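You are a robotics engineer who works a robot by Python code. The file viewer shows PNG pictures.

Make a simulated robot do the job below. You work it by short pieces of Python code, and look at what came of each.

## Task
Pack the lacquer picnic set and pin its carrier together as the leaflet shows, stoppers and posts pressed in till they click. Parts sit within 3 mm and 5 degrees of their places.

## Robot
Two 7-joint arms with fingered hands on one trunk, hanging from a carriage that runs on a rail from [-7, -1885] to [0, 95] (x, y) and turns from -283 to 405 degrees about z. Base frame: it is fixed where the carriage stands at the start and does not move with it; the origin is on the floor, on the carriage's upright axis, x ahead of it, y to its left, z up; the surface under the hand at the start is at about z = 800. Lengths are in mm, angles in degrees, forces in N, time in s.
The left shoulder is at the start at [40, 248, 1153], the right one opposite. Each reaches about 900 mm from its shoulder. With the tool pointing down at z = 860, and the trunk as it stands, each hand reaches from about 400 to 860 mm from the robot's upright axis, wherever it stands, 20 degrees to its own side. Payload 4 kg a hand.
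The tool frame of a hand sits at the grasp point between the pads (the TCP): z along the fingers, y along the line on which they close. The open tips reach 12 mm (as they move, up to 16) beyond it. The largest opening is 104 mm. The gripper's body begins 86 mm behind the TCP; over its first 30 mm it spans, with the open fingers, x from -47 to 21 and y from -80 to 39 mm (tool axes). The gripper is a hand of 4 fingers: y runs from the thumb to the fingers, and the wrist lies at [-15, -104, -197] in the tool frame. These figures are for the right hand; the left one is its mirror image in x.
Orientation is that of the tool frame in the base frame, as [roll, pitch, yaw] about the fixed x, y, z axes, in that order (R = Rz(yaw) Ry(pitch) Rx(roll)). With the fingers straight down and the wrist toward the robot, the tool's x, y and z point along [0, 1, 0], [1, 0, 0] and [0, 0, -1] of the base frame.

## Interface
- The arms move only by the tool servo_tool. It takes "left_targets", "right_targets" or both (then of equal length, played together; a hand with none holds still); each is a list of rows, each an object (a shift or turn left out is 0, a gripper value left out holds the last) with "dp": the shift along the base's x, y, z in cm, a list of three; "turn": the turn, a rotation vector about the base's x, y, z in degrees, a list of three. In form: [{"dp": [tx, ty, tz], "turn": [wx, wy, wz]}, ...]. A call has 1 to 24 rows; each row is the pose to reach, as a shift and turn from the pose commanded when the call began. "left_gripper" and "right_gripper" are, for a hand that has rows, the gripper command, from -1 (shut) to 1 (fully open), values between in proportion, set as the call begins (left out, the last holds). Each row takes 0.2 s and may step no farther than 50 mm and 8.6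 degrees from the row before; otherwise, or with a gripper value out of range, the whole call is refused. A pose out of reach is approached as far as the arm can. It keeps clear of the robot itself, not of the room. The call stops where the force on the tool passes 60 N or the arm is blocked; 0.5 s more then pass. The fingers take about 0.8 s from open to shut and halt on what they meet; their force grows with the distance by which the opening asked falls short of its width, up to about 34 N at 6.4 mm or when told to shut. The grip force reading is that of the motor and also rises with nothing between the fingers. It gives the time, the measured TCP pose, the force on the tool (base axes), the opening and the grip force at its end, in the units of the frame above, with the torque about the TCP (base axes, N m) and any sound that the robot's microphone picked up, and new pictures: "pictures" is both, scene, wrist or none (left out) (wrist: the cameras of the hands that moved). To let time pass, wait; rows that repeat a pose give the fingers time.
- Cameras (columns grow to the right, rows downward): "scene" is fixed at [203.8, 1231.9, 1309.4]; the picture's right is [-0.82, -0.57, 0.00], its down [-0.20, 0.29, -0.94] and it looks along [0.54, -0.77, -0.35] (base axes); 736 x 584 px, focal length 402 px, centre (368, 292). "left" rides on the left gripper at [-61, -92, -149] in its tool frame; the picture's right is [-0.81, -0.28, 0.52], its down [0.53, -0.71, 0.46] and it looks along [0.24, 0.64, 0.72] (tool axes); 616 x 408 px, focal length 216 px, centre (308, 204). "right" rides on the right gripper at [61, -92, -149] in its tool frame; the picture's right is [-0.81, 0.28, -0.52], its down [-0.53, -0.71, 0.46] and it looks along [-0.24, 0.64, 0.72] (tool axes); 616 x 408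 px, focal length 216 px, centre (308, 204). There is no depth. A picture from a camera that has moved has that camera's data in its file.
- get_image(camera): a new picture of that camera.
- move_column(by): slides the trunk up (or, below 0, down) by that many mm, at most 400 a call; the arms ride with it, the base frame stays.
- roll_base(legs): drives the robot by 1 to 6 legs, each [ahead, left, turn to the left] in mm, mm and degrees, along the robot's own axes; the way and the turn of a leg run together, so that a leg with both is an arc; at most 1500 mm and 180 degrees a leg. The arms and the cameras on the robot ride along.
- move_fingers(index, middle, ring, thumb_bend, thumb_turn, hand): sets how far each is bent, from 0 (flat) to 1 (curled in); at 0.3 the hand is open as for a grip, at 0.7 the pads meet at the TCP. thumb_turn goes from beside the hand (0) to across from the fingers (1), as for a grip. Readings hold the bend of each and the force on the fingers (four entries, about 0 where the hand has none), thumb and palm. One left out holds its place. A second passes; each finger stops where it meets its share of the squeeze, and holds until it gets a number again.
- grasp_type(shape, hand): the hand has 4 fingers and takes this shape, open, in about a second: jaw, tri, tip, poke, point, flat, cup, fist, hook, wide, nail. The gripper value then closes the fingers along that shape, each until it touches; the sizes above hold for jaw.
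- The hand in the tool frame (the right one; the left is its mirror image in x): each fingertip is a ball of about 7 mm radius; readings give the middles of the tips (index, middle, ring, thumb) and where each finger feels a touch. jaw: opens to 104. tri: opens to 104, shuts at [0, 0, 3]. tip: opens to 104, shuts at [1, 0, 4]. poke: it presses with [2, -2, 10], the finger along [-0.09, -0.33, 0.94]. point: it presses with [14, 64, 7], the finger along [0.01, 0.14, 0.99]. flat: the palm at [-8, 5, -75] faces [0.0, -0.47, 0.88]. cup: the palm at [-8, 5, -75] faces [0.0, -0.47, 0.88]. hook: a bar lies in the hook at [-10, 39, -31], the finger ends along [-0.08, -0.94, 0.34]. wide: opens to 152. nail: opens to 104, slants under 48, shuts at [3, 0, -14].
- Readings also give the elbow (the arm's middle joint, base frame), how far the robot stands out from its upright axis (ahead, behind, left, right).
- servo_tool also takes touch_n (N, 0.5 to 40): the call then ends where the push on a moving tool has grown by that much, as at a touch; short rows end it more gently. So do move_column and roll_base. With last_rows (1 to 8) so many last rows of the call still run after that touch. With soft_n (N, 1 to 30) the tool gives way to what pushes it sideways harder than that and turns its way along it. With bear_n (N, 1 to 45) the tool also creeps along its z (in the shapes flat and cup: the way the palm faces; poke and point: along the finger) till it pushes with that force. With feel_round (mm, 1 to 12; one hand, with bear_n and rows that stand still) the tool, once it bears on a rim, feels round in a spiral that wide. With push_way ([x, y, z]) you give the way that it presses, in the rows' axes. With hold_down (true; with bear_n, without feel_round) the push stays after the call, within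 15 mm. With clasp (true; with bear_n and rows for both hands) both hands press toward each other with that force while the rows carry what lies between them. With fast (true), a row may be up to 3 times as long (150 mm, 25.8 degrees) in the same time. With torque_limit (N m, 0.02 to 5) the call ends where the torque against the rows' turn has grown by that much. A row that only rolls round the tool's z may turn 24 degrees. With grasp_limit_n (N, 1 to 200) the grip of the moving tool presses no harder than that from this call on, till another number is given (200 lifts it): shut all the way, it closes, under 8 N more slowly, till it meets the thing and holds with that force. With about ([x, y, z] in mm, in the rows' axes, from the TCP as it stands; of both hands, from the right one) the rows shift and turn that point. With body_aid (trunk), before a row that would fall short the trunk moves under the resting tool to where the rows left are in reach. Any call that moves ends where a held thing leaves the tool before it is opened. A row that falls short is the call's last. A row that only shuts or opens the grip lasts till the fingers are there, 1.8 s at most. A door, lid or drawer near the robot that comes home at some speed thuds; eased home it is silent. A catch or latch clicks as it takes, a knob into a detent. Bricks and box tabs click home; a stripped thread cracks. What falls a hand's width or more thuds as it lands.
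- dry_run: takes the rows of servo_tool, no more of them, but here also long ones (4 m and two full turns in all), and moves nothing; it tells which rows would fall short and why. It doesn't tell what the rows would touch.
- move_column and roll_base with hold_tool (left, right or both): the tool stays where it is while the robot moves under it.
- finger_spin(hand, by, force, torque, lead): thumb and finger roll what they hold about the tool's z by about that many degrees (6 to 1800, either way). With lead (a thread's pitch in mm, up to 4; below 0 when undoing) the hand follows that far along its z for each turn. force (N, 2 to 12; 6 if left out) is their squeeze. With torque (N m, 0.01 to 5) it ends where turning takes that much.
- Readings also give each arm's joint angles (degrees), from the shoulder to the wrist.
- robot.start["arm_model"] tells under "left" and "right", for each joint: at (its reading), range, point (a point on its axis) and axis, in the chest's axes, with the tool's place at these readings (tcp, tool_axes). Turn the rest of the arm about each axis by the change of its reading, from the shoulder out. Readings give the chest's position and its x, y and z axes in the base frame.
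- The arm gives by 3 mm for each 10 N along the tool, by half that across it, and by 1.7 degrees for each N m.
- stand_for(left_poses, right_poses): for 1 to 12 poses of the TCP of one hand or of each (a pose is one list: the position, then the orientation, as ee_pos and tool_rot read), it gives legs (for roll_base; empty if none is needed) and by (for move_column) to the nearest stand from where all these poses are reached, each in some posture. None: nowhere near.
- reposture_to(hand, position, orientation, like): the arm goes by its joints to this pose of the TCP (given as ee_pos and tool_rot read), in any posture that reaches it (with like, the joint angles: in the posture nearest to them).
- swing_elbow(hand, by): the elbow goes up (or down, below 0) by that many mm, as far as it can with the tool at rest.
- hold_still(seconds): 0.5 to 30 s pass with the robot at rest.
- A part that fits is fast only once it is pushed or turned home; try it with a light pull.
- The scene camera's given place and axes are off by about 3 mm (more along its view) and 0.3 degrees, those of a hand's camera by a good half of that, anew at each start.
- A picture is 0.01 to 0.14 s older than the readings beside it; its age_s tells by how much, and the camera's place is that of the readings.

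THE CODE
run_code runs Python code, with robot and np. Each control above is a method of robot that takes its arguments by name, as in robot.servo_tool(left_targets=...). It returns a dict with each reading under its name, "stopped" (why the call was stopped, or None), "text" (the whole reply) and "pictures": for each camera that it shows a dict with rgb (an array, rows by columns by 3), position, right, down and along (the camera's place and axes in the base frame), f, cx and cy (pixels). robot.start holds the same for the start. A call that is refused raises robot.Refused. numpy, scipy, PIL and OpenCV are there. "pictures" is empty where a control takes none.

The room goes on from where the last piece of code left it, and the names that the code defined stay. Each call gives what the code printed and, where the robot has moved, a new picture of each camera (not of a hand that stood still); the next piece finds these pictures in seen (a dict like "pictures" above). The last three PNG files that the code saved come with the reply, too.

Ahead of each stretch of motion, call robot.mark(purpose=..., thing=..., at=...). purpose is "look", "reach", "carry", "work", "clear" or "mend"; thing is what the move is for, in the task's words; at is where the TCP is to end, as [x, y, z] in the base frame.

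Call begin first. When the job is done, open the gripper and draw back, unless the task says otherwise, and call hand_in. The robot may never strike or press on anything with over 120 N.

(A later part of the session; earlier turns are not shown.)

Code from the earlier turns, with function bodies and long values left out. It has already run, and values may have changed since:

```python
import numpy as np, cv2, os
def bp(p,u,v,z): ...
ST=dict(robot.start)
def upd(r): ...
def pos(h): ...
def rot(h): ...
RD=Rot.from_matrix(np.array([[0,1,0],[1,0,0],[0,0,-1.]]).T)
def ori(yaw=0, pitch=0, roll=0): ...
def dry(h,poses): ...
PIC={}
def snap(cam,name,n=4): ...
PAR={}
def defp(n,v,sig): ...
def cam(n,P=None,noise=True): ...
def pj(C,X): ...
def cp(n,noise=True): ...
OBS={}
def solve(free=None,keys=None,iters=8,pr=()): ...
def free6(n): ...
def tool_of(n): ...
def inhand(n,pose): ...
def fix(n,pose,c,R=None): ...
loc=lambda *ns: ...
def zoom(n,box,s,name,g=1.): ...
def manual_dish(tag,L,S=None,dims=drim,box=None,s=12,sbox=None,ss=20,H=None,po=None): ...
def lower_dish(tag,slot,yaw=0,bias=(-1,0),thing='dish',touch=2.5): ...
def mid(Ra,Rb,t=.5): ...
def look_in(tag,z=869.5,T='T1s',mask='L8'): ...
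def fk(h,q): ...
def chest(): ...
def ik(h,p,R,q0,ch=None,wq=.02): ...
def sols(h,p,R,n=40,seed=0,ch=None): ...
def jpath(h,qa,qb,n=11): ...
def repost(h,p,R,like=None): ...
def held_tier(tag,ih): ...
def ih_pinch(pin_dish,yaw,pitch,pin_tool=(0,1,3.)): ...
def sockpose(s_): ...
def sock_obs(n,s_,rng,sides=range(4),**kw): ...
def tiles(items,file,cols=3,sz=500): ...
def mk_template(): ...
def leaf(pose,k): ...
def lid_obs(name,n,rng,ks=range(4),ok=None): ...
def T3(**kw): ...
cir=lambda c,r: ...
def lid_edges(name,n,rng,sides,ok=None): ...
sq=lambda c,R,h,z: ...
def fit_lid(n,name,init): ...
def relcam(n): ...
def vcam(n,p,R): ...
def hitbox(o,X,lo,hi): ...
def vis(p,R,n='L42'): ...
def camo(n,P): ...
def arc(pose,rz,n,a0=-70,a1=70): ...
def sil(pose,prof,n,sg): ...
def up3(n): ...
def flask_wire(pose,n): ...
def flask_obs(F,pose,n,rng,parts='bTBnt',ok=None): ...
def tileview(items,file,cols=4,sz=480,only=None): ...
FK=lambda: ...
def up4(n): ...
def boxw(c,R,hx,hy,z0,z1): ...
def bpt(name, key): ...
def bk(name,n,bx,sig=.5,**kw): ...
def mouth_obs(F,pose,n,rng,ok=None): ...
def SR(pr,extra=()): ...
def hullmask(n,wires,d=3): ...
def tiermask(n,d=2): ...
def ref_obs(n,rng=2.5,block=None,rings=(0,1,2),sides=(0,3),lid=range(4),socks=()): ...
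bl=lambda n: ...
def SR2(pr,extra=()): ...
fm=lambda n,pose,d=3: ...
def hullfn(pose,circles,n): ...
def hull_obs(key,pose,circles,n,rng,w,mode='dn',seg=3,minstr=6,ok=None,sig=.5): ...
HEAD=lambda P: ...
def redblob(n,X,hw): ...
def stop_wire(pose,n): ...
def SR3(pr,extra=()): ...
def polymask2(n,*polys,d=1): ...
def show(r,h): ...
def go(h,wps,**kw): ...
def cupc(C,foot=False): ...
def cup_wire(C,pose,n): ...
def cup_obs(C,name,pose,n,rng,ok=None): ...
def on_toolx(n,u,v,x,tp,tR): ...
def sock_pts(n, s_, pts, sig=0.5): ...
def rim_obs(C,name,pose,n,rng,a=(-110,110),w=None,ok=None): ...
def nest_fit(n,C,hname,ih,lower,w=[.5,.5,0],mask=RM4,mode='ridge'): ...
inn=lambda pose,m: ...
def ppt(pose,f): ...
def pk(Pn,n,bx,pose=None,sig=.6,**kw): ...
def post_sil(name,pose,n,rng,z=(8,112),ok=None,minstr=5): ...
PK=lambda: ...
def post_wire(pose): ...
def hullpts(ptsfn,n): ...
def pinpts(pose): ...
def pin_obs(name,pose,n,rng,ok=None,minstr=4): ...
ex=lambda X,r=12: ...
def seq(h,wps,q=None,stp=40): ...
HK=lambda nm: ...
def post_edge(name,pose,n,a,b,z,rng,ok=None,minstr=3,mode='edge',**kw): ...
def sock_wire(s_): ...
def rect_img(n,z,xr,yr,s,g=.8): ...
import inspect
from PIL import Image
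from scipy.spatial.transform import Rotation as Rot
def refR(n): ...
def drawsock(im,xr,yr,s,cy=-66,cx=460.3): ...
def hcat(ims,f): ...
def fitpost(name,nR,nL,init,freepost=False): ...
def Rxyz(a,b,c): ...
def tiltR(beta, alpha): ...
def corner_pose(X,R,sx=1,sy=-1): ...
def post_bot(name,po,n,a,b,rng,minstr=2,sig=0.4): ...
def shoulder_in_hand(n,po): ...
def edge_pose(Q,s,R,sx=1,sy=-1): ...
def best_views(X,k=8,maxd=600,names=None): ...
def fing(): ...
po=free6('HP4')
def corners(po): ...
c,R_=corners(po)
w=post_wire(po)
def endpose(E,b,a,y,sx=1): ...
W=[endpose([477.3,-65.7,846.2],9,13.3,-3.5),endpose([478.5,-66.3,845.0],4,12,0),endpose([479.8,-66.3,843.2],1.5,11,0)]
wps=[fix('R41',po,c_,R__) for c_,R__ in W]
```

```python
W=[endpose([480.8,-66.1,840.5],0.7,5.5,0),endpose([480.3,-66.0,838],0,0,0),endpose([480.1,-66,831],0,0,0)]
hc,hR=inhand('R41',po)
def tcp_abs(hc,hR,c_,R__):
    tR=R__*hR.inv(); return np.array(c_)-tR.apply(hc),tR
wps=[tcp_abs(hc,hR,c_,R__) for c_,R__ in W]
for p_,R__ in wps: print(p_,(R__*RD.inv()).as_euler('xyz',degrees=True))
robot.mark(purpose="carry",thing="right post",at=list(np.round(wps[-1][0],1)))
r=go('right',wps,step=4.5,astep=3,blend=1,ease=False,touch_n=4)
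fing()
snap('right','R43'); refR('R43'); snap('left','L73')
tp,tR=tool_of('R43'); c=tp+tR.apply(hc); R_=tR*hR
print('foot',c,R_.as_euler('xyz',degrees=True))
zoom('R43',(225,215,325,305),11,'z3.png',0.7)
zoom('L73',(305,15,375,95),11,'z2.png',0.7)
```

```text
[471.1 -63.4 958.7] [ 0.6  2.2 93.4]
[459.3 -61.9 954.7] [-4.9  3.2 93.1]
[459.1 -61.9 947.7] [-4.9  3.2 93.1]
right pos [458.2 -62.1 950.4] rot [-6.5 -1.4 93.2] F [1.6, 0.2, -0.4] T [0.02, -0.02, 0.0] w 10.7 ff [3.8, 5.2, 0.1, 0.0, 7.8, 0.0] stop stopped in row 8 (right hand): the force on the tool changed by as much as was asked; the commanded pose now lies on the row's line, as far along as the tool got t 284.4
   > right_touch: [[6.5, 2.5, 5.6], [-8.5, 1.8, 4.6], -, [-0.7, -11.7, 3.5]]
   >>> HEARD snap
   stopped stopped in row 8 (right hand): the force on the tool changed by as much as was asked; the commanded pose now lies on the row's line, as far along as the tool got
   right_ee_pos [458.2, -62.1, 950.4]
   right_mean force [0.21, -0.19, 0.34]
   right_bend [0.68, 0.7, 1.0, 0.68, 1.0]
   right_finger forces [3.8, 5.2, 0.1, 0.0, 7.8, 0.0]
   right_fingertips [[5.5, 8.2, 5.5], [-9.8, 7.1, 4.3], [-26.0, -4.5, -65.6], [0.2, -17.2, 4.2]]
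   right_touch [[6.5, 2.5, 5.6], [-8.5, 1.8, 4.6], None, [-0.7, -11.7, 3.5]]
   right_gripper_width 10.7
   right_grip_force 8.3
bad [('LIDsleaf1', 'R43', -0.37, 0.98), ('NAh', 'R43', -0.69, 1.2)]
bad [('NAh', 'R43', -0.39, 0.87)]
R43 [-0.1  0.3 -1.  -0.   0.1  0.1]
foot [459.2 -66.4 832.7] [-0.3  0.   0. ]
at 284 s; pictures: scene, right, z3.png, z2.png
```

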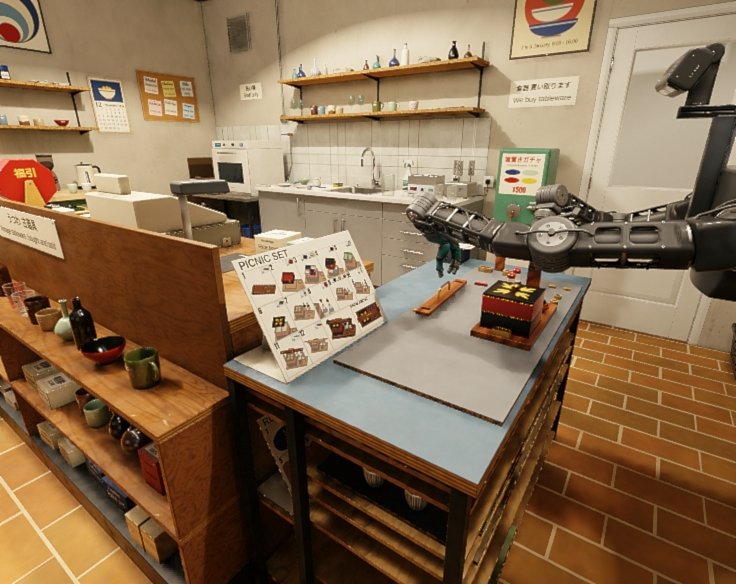

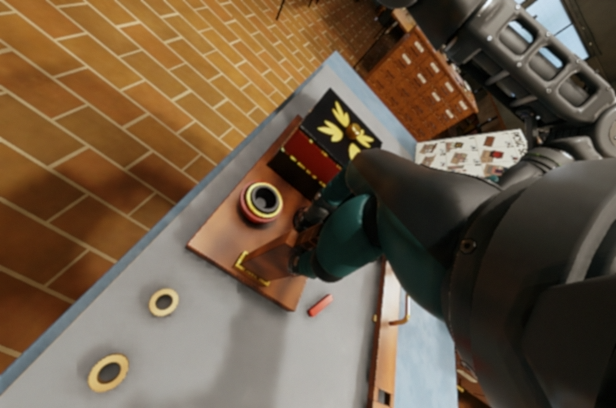

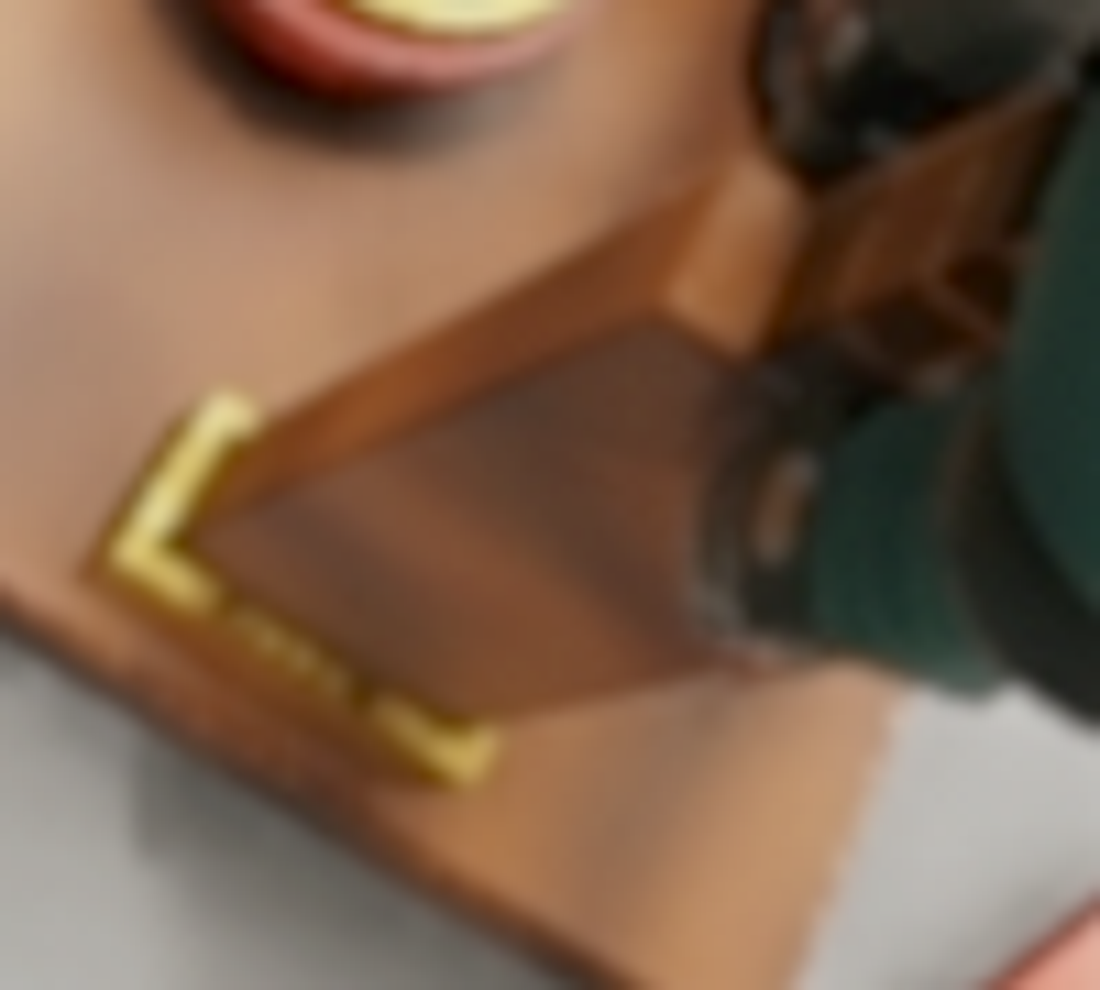

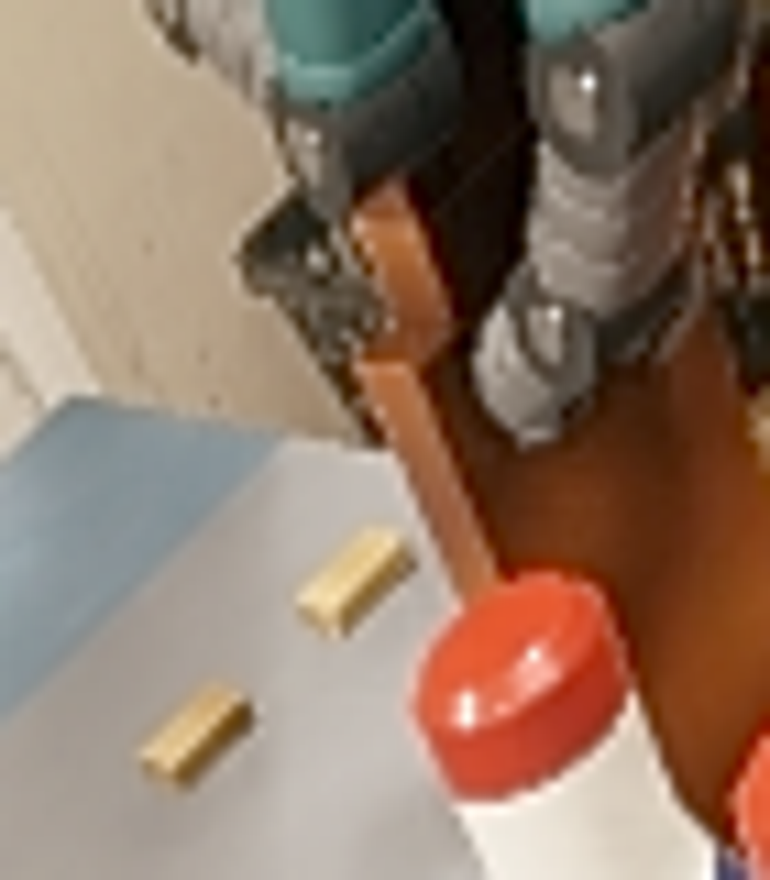

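```python
robot.mark(purpose="work",thing="right post",at=[458.2,-62.1,952])
p0=pos('right').copy(); R0_=rot('right')
r=go('right',[(p0+[0,0,4],R0_)],step=2,ease=False,touch_n=2.5)
print(pos('right')-p0)
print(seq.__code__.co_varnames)
hcB=np.array([0,0,0.])
for b,a in ((0,0),(-10,10),(-10,-10),(0,10),(0,-10),(-12,8),(-12,-8)):
    Rp=Rot.from_euler('y',a,degrees=True)*Rot.from_euler('x',b,degrees=True)
    for lean in (-12,-6,0):
        Rh=Rp*ori(90,0,lean); P=np.array([460.3,233,853])+Rp.apply([0,4,117.5])
        s=sols('right',P,Rh) if 'sols' in globals() else None
        print(b,a,lean,P.round(0),None if s is None else [np.round(q,0) if not isinstance(q,tuple) else q for q in s][:2])
```

```text
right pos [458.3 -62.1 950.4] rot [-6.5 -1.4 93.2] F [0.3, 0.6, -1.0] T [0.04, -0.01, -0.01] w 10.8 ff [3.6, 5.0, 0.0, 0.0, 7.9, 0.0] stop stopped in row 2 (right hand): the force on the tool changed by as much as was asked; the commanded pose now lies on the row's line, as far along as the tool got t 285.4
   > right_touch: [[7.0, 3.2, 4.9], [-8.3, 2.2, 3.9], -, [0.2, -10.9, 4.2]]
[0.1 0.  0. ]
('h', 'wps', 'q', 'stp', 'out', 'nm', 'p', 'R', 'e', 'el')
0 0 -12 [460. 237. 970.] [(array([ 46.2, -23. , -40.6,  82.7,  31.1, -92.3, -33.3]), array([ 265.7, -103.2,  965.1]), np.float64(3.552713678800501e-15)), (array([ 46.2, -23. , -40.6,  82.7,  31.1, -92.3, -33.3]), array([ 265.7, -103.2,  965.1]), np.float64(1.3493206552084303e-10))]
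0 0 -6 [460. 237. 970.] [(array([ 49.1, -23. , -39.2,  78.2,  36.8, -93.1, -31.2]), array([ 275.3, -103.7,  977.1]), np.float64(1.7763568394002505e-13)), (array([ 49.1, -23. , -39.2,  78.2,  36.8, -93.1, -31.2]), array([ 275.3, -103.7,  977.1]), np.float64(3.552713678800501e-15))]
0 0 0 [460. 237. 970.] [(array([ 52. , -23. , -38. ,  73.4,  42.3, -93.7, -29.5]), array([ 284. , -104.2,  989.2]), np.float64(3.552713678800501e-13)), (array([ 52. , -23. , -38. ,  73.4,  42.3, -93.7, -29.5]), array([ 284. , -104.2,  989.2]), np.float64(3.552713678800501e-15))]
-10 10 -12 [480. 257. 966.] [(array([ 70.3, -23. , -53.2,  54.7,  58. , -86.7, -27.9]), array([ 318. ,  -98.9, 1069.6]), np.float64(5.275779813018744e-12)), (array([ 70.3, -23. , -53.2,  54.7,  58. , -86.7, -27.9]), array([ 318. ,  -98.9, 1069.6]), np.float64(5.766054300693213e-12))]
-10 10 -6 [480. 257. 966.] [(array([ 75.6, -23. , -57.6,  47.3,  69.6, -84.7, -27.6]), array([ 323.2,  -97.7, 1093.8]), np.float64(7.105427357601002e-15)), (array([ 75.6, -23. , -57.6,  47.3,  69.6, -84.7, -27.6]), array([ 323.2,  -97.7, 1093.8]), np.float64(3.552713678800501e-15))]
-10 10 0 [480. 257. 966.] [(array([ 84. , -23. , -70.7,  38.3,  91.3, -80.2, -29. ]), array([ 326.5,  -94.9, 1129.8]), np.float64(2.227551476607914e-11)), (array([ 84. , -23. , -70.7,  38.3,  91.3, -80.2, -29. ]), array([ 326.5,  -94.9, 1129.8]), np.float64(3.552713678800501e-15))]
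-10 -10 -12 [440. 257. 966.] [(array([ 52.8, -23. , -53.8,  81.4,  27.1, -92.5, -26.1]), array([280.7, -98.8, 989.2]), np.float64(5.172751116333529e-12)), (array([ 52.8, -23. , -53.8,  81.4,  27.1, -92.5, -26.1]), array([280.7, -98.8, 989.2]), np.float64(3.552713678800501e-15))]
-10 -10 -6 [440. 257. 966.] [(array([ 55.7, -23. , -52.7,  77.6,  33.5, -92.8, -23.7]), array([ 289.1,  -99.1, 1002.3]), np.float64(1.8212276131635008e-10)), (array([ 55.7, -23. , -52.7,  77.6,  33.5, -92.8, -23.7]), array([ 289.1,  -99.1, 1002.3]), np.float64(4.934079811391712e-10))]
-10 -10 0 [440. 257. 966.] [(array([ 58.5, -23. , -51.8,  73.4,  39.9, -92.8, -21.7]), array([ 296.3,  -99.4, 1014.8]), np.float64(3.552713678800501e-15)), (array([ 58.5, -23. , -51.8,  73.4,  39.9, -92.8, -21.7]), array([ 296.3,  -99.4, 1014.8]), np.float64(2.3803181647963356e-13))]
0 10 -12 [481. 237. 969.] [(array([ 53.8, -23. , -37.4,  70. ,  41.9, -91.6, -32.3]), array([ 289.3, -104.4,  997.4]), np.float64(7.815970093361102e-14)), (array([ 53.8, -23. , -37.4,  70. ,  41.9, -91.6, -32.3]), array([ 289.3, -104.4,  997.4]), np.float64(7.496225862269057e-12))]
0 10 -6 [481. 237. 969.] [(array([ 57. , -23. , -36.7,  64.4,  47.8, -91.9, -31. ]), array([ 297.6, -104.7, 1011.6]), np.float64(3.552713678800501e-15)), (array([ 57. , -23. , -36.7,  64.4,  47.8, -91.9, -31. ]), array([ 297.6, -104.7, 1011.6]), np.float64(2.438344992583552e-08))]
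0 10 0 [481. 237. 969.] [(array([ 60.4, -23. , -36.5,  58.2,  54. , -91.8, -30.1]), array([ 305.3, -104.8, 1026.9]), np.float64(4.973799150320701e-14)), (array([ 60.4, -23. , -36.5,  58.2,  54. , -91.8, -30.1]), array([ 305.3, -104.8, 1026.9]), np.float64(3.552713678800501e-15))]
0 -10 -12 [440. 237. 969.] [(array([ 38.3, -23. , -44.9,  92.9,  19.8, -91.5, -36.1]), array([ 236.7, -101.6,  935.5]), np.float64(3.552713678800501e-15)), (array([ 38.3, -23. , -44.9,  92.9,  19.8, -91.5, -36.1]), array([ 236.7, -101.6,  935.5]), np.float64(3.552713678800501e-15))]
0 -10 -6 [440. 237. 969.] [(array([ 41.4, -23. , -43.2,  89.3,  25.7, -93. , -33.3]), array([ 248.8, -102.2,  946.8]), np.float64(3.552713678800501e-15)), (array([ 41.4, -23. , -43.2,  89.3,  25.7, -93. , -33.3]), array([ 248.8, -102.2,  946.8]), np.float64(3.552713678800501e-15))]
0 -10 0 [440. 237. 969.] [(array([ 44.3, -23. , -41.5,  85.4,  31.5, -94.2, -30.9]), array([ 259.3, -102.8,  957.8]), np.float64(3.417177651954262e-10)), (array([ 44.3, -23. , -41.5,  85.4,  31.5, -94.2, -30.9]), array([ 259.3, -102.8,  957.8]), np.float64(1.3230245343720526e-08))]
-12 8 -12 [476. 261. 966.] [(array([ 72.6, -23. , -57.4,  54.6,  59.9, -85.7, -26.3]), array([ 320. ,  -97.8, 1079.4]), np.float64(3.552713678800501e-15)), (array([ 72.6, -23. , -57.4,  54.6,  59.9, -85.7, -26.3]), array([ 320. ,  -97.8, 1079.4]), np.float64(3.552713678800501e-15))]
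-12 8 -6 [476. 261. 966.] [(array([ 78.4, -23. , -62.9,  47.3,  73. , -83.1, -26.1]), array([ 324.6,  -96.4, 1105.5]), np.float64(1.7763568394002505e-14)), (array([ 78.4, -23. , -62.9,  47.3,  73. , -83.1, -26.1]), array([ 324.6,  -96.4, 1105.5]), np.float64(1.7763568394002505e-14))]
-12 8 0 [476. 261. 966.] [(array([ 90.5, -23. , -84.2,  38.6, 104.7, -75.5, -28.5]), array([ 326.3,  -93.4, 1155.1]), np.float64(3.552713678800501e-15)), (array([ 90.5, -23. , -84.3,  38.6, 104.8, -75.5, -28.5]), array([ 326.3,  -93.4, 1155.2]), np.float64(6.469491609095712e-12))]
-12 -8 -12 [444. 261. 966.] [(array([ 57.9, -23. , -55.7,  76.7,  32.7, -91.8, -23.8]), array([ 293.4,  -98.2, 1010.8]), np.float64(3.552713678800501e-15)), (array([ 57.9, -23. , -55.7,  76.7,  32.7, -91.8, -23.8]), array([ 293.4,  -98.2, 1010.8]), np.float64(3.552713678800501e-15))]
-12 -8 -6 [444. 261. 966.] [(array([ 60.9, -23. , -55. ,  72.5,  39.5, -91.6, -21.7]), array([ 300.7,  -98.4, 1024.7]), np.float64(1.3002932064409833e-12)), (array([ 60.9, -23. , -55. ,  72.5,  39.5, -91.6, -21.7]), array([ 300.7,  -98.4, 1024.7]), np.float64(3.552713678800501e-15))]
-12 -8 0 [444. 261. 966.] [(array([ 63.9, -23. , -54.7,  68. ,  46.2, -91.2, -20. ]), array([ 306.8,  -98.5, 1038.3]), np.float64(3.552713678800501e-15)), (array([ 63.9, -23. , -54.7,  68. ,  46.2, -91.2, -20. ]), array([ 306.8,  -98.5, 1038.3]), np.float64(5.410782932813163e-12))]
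at 285 s; pictures: scene
```

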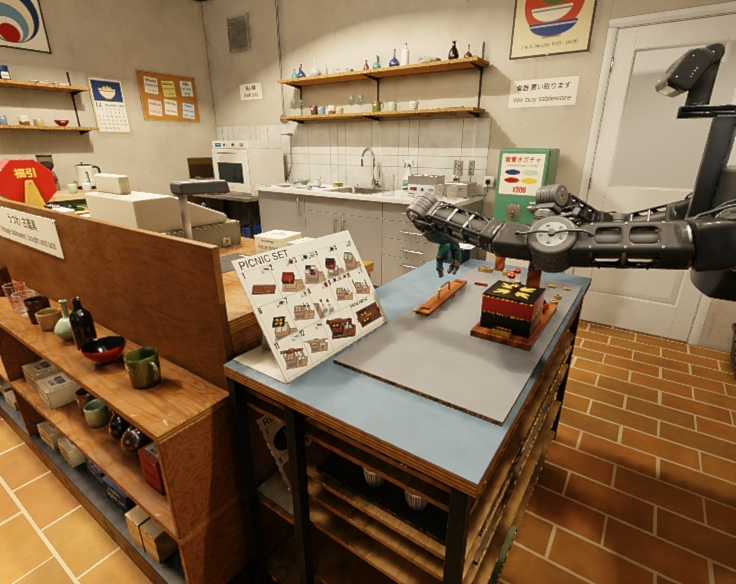

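```python
print(ST["left joints allow a turn about the tool's z of"])
S=cam('S53')
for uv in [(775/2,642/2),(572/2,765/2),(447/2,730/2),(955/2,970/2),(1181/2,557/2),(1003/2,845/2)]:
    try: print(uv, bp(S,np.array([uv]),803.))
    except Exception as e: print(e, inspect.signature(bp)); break
pts={'sk_near':[440,233,848],'sk_far':[481,233,848],'shL':[460,233,956],'tenL':[460,233,989],'tenR':[460,-66,989],'shR':[460,-66,956],'barL':[440,263,1010],'handle':[460,83,1005]}
from PIL import ImageDraw
def vview(n,p,R,pts,ax=None):
    C=vcam(n,np.array(p,float),R)
    im=Image.fromarray(PIC[n]['rgb'].astype('uint8')).convert('RGB'); d=ImageDraw.Draw(im)
    for k,X in pts.items():
        u,v=pj(C,np.array([X],float))[0]; d.ellipse([u-3,v-3,u+3,v+3],fill=(255,0,255)); d.text((u+4,v-4),k,fill=(0,255,255))
    return im
ims=[]
for P,ps in [((330,300,900),-10),((320,290,920),-20),((300,290,920),-30),((340,300,920),0)]:
    R=ori(ps)
    campos=np.array(P)+R.apply([-61,-92,-149])
    s=sols('left',np.array(P,float),R)
    print(P,ps,'cam',campos.round(0),[(q.round(0),e.round(0)) for q,e,_ in s][:1])
    ims.append(vview('L68',P,R,pts))
W=Image.new('RGB',(1232,816))
for i,im in enumerate(ims): W.paste(im,((i%2)*616,(i//2)*408))
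W.save('z1.png')
for lean in (-12,-6,0):
    for z in (803+117,803+185):
        s=sols('right',np.array([677.5,-437.2,z]),ori(71.6,0,lean)); print(lean,z,[(q.round(0),e.round(0),round(er,1)) for q,e,er in s][:1])
```

```text
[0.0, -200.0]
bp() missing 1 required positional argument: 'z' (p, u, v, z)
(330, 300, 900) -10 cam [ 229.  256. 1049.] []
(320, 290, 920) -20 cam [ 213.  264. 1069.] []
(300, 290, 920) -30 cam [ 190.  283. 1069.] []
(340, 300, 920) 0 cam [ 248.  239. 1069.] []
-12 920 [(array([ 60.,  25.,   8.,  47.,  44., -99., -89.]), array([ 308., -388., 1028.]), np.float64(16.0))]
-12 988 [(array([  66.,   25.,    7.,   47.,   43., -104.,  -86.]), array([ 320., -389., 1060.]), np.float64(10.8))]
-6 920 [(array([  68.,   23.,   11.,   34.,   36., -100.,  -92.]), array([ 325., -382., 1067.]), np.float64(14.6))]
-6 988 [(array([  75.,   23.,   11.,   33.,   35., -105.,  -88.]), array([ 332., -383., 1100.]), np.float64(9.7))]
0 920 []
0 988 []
at 285 s; pictures: z1.png
```

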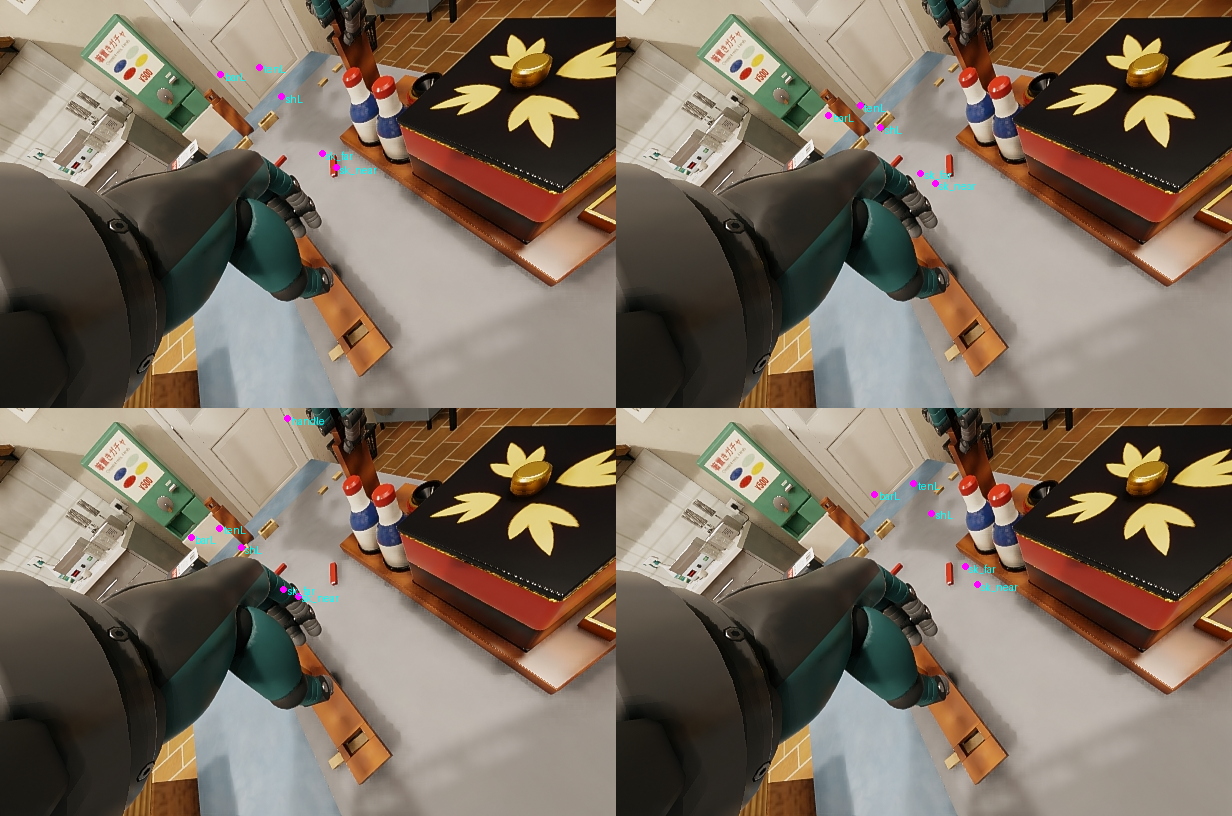

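```python
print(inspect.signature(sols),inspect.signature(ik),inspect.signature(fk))
print(ori(0,20,0).apply([0,0,1]),ori(0,0,20).apply([0,0,1]))
mk=PIC['L44'].get('mask') if isinstance(PIC['L44'],dict) else None
print(PIC['L44'].keys(), None if mk is None else (mk.shape,mk.mean()))
handpoly=np.array([(0,160),(110,180),(255,145),(300,165),(328,220),(338,290),(290,305),(225,270),(170,330),(140,408),(0,408)])
import cv2
HM=np.zeros((408,616),np.uint8); cv2.fillPoly(HM,[handpoly.astype(np.int32)],1); HM=cv2.dilate(HM,np.ones((15,15),np.uint8))
def visL(P,R,X):
    C=vcam('L68',np.array(P,float),R); u,v=pj(C,np.array([X],float))[0]
    dep=np.dot(np.array(X)-(np.array(P)+R.apply([-61,-92,-149])),R.apply([0.24,0.64,0.72]))
    return dep>0 and 12<u<604 and 12<v<396 and not HM[int(v),int(u)]
res=[]
import itertools,time
t0=time.time()
for cx,cy,cz in itertools.product((230,270,300),(245,275),(1000,1050)):
    for ps,pi_,ro in itertools.product((-50,-25,0,25,50),(0,15,30,45),(-30,-15,0,15,30)):
        R=ori(ps,pi_,ro); P=np.array([cx,cy,cz])-R.apply([-61,-92,-149])
        if P[2]<870: continue
        if not all(visL(P,R,pts[k]) for k in ('sk_near','sk_far','shL','tenL')): continue
        # hand hull vs keep-out box
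        hp=P+R.apply([[x,y,z] for x in (-24,47) for y,z in ((-35,10),(35,10),(60,-50),(-60,-50),(39,-100),(-82,-113))])
        dx=np.maximum(390-hp[:,0],0); dy=np.maximum(hp[:,1]-310,0); clr=np.hypot(dx,dy).min()
        if clr<25: continue
        res.append((cx,cy,cz,ps,pi_,ro,P,clr,visL(P,R,pts['tenR']),visL(P,R,pts['shR'])))
print(len(res),time.time()-t0)
out=[]
for r_ in res:
    s=sols('left',r_[6],ori(*r_[3:6]))
    if s and s[0][2]>3: out.append((r_,s[0]))
    if time.time()-t0>100: print('timeout'); break
for r_,s in out: print(r_[:6],r_[6].round(0),round(r_[7]),r_[8:],s[0].round(0),s[1].round(0),round(s[2]))
```

```text
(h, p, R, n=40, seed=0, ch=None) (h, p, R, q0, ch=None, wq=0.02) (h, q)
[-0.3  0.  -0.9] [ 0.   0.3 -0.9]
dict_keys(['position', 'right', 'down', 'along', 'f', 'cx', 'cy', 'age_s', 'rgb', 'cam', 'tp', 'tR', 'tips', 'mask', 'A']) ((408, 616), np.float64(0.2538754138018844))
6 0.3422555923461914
at 285 s; pictures: none, as the robot has not moved
```

```python
t0=time.time(); res=[]
lo=np.array([345,110,930.]); hi=np.array([520,305,1230.])   # right hand at the left socket
def boxd(X,lo=lo,hi=hi):
    X=np.atleast_2d(X); return np.linalg.norm(np.maximum(np.maximum(lo-X,X-hi),0),axis=1)
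HPTS=np.array([[x,y,z] for x in (-24,47) for y,z in ((-35,10),(35,10),(60,-50),(-60,-50),(39,-100),(-82,-113),(-60,-200),(-150,-200))]+[[-80,-110,-150],[-80,-75,-150]],float)
for cx,cy,cz in itertools.product((220,260,300,340),(260,300,340,380),(940,990,1040)):
    for ps,pi_,ro in itertools.product((-90,-70,-50,-30,-10,10),(-30,-15,0,15,30),(-30,-15,0,15,30)):
        R=ori(ps,pi_,ro); P=np.array([cx,cy,cz])-R.apply([-61,-92,-149])
        if P[2]<850: continue
        wr=P+R.apply([15,-104,-197]); dsh=np.linalg.norm(wr-[40,248,1153])
        if dsh<290: continue
        hp=P+R.apply(HPTS); clr=min(boxd(hp).min(),boxd(hp,np.array([385,-80,800.]),np.array([535,252,940.])).min())
        if clr<25: continue
        if not all(visL(P,R,pts[k]) for k in ('sk_near','sk_far','shL')): continue
        v=np.array([440,233,848.])-[cx,cy,cz]; D=np.linalg.norm(v)
        sy=np.hypot(0.3*D/216,0.8*abs(v[1]/v[2]))
        res.append((round(sy,2),cx,cy,cz,ps,pi_,ro,P,clr,visL(P,R,pts['tenL']),visL(P,R,pts['tenR'])))
res.sort(key=lambda r:r[0]); print(len(res),time.time()-t0)
q0=np.array(ST['left_joint angles']); out=[]
for r_ in res:
    s=sols('left',r_[7],ori(*r_[4:7]),n=8)
    if s and s[0][2]>5: out.append((r_,s[0]))
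    if len(out)>25 or time.time()-t0>100: break
for r_,s in out: print(r_[:7],r_[7].round(0),round(r_[8]),r_[9:],s[0].round(0),s[1].round(0),round(s[2]))
```

```text
127 1.9691872596740723
(np.float64(0.57), 300, 340, 1040, -10, -30, 0) [462. 373. 957.] 37 (True, np.False_) [  -0.    4.   35.  137. -137.   81.  155.] [ 65. 290. 827.] 7
(np.float64(0.57), 300, 340, 1040, -10, -15, 0) [436. 378. 920.] 35 (True, np.False_) [  -5.   17.   31.  136. -138.   88.  166.] [ 39. 356. 842.] 6
(np.float64(0.57), 300, 340, 1040, -10, -15, 15) [441. 407. 940.] 35 (np.False_, np.False_) [  -0.   13.   30.  139. -150.   91.  153.] [ 64. 335. 837.] 5
(np.float64(0.57), 300, 340, 1040, 10, 0, -30) [394. 335. 880.] 26 (True, np.False_) [-28.  36.  31. 136.  61. -70.  29.] [-55. 451. 913.] 8
(np.float64(0.57), 300, 340, 1040, 10, 0, -15) [387. 376. 880.] 32 (np.False_, np.False_) [-26.  38.  32. 138.  51. -79.  26.] [-44. 459. 916.] 6
(np.float64(0.57), 300, 340, 1040, 10, 15, -30) [355. 318. 864.] 32 (np.False_, np.False_) [ -44.   58.   36.  134. -102.   62. -145.] [ -52.  533. 1021.] 10
(np.float64(0.62), 220, 340, 1040, -30, 15, -30) [248. 288. 864.] 28 (np.False_, np.False_) [ 40. 110. -68. 138. -59.  42. 164.] [  -4.  563. 1220.] 6
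(np.float64(0.68), 300, 340, 990, -10, -30, -15) [458. 350. 894.] 28 (True, np.False_) [  -8.    1.   34.  132. -129.   73.  158.] [ 19. 272. 825.] 12
(np.float64(0.68), 300, 340, 990, -10, -30, 0) [462. 373. 907.] 37 (True, np.False_) [  -3.   -3.   36.  134. -137.   77.  145.] [ 47. 247. 824.] 10
(np.float64(0.68), 300, 340, 990, -10, -30, 15) [466. 392. 926.] 37 (True, np.False_) [   1.   -7.   37.  137. -146.   78.  131.] [ 70. 224. 826.] 7
(np.float64(0.68), 300, 340, 990, -10, -15, 0) [436. 378. 870.] 35 (np.False_, np.False_) [  -7.    6.   32.  134. -142.   84.  155.] [ 27. 301. 828.] 10
(np.float64(0.7), 260, 340, 990, -10, -30, -15) [418. 350. 894.] 28 (True, np.False_) [ -15.   -1.   38.  137. -124.   73.  157.] [-18. 263. 829.] 7
(np.float64(0.7), 260, 340, 990, -10, -15, -15) [390. 345. 858.] 26 (True, np.False_) [ -19.   10.   34.  136. -126.   79.  166.] [-39. 319. 841.] 6
(np.float64(0.71), 340, 380, 1040, -30, -15, 15) [495. 394. 940.] 32 (True, np.False_) [  -6.   45.   22.  124. -120.   70.  155.] [ 47. 484. 925.] 17
(np.float64(0.71), 340, 380, 1040, -30, 0, 0) [450. 387. 891.] 31 (np.False_, np.False_) [-13.  63.  18. 120.  75. -69. -11.] [  36.  541. 1006.] 24
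(np.float64(0.71), 340, 380, 1040, -10, -30, -30) [494. 364. 938.] 31 (True, np.False_) [-18.  38.  27. 123.  72. -48.   8.] [ -9. 460. 907.] 21
(np.float64(0.71), 340, 380, 1040, -10, 0, -30) [427. 343. 880.] 31 (True, np.False_) [-19.  51.  23. 120.  82. -68.  10.] [  4. 507. 956.] 24
(np.float64(0.71), 340, 380, 1040, -10, 0, -15) [434. 384. 880.] 54 (np.False_, np.False_) [-18.  53.  25. 122.  71. -71.   8.] [  8. 514. 964.] 22
(np.float64(0.71), 340, 380, 1040, 10, -15, -30) [467. 395. 905.] 57 (np.False_, np.False_) [-19.  33.  31. 128.  55. -62.  25.] [-19. 439. 892.] 16
at 285 s; pictures: none, as the robot has not moved
```

```python
S=cam('S53')
for uv in [(775/2,642/2),(572/2,765/2),(447/2,730/2),(955/2,970/2),(1003/2,845/2),(668/2,722/2)]:
    print(uv, np.round(bp(S,uv[0],uv[1],803.)))
ims=[]
for P,ps in [((585,410,900),-103),((590,400,910),-110),((600,390,920),-115),((575,400,930),-120)]:
    R=ori(ps)
    campos=np.array(P)+R.apply([-61,-92,-149])
    ims.append(vview('L68',P,R,pts))
    print(P,ps,'cam',campos.round(0)); seq('left',[('a',np.array(P,float),R)])
W=Image.new('RGB',(1232,816))
for i,im in enumerate(ims): W.paste(im,((i%2)*616,(i//2)*408))
W.save('z1.png')
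print(PAR['tier'],PAR['bdim'],PAR['B'])
```

```text
Traceback (most recent call last):
  File "code190", line 4, in <module>
    print(uv, np.round(bp(S,uv[0],uv[1],803.)))
                       ~~^^^^^^^^^^^^^^^^^^^^
  File "code3", line 12, in bp
    d=ray(p,u,v); o=np.array(p['position'],float); return o+d*(z-o[2])/d[2]
  File "code3", line 10, in ray
    d=axes(p).T@np.array([(u-p['cx'])/p['f'],(v-p['cy'])/p['f'],1.]); return d/np.linalg.norm(d)
      ~~~~^^^
  File "code3", line 7, in axes
    M=np.array([p['right'],p['down'],p['along']],float)
                ~^^^^^^^^^
TypeError: tuple indices must be integers or slices, not str
at 285 s; pictures: none, as the robot has not moved
```

```python
S=cp('S53')
for uv in [(775/2,642/2),(572/2,765/2),(447/2,730/2),(955/2,970/2),(1003/2,845/2),(668/2,722/2)]:
    print(uv, np.round(bp(S,uv[0],uv[1],803.)))
ims=[]
for P,ps in [((585,410,900),-103),((590,400,910),-110),((600,390,920),-115),((575,400,930),-120)]:
    R=ori(ps)
    campos=np.array(P)+R.apply([-61,-92,-149])
    ims.append(vview('L68',P,R,pts))
    print(P,ps,'cam',campos.round(0)); seq('left',[('a',np.array(P,float),R)])
W=Image.new('RGB',(1232,816))
for i,im in enumerate(ims): W.paste(im,((i%2)*616,(i//2)*408))
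W.save('z1.png')
print(PAR['tier'],PAR['bdim'],PAR['B'])
```

```text
(387.5, 321.0) [792. 275. 803.]
(286.0, 382.5) [802. 693. 803.]
(223.5, 365.0) [983. 725. 803.]
(477.5, 485.0) [339. 728. 803.]
(501.5, 422.5) [356. 554. 803.]
(334.0, 361.0) [773. 556. 803.]
(585, 410, 900) -103 cam [ 546.  513. 1049.]
a          err   0.0 q [  62.   41.  -35.   49.   88. -110.  -99.] elbow [ 278.  447. 1052.]
(590, 400, 910) -110 cam [ 564.  507. 1059.]
a          err   0.0 q [  66.   38.  -38.   44.   86. -114. -105.] elbow [ 295.  433. 1065.]
(600, 390, 920) -115 cam [ 584.  499. 1069.]
a          err   0.0 q [  72.   35.  -44.   37.   87. -115. -111.] elbow [ 312.  416. 1086.]
(575, 400, 930) -120 cam [ 568.  510. 1079.]
a          err   0.0 q [  73.   42.  -54.   47.   99. -115. -111.] elbow [ 291.  447. 1091.]
[64.6 48.4] [ 79.1 163.7] [460.3  83.5  -0.  833.3]
at 285 s; pictures: z1.png
```

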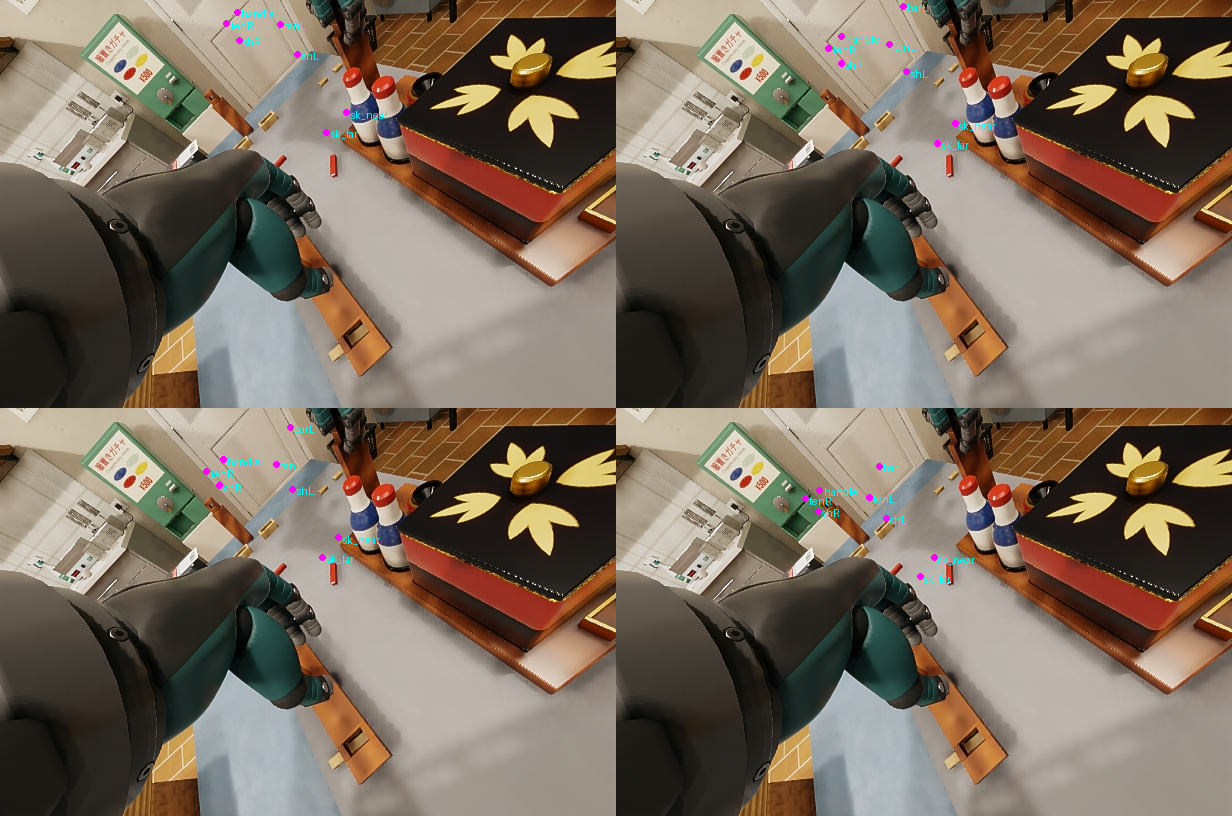

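```python
robot.mark(purpose="clear",thing="right post",at=[458,-62,1012])
r=upd(robot.move_fingers(hand='right',index=0.56,middle=0.56,thumb_bend=0.57)); fing()
RB=ori(71.6,0,-10)
PBc=np.array([677.5,-437.2,803.0])
def gripB(PBc,RB,h=114.5):
    # contact centre (tool -1,-4,4) on the post's axis at height h
    return PBc+[0,0,h]-RB.apply([-1,-4,4])
pg=gripB(PBc,RB); ph=pg+[0,0,62]
p0=pos('right').copy(); R0_=rot('right')
wps=[(p0+[0,0,68],R0_),(np.array([590,-300,1020.]),ori(78,0,-9)),(ph+[0,0,15],RB),(ph,RB)]
print(pg,ph); print(dry('right',wps))
```

```text
stopped None
   right_ee_pos [458.1, -62.2, 950.7]
   right_mean force [0.09, 0.17, -0.03]
   right_bend [0.59, 0.58, 1.0, 0.58, 1.0]
   right_finger forces [0.1, 0.1, 0.1, 0.0, 0.0, 0.0]
   right_fingertips [[5.8, 20.8, 4.9], [-10.8, 22.9, 3.9], [-26.0, -4.5, -65.6], [-3.4, -25.8, 2.8]]
   right_touch [[7.0, 3.2, 4.9], [-8.3, 2.2, 3.9], None, [0.2, -10.9, 4.2]]
   right_gripper_width 33.0
   right_grip_force 0.0
[ 677.2 -432.9  921.3] [ 677.2 -432.9  983.3]
every row is in reach
right fingertips at the last pose, as now bent (base frame): [[679.0, -411.0, 979.0], [695.0, -415.0, 983.0], [689.0, -441.0, 1054.0], [672.0, -459.0, 982.0]]
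at 287 s; pictures: scene, right
```

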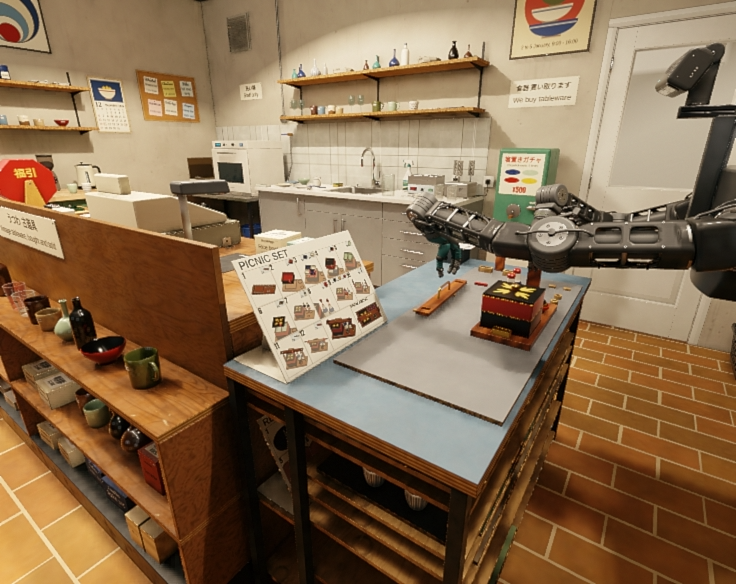

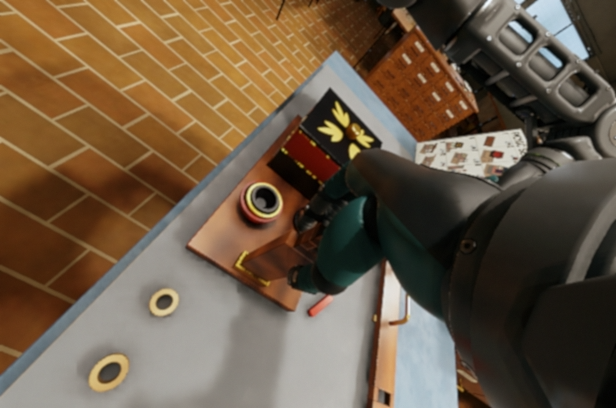

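```python
snap('right','R44')
robot.mark(purpose="reach",thing="left post",at=list(np.round(ph,1)))
r=go('right',wps,step=38,blend=14)
snap('right','R45'); snap('left','L74'); snap('scene','S55')
defp('PAs',[460.3,-66,833.3,0,0,0],[0.7,0.7,0.5,1.5,1.5,1.5])
w=post_wire(free6('PAs')); wB=post_wire(up4('PB'))
tileview([('R44',[460,-66,930],75,w),('L74',[460,-66,955],60,w),('R45',PBc+[0,0,100],70,wB),('R45',PBc+[0,0,100],70,[])],'z2.png',2,750,only='PAs')
```

```text
right pos [ 678.8 -432.9  986.1] rot [-8.6 -6.2 71.5] F [-0.1, -0.8, 0.3] T [0.01, 0.04, -0.01] w 37.0 ff [0.1, 0.0, 0.1, 0.1, 0.1, 0.0] stop None t 290.1
at 290 s; pictures: scene, right, z2.png
```

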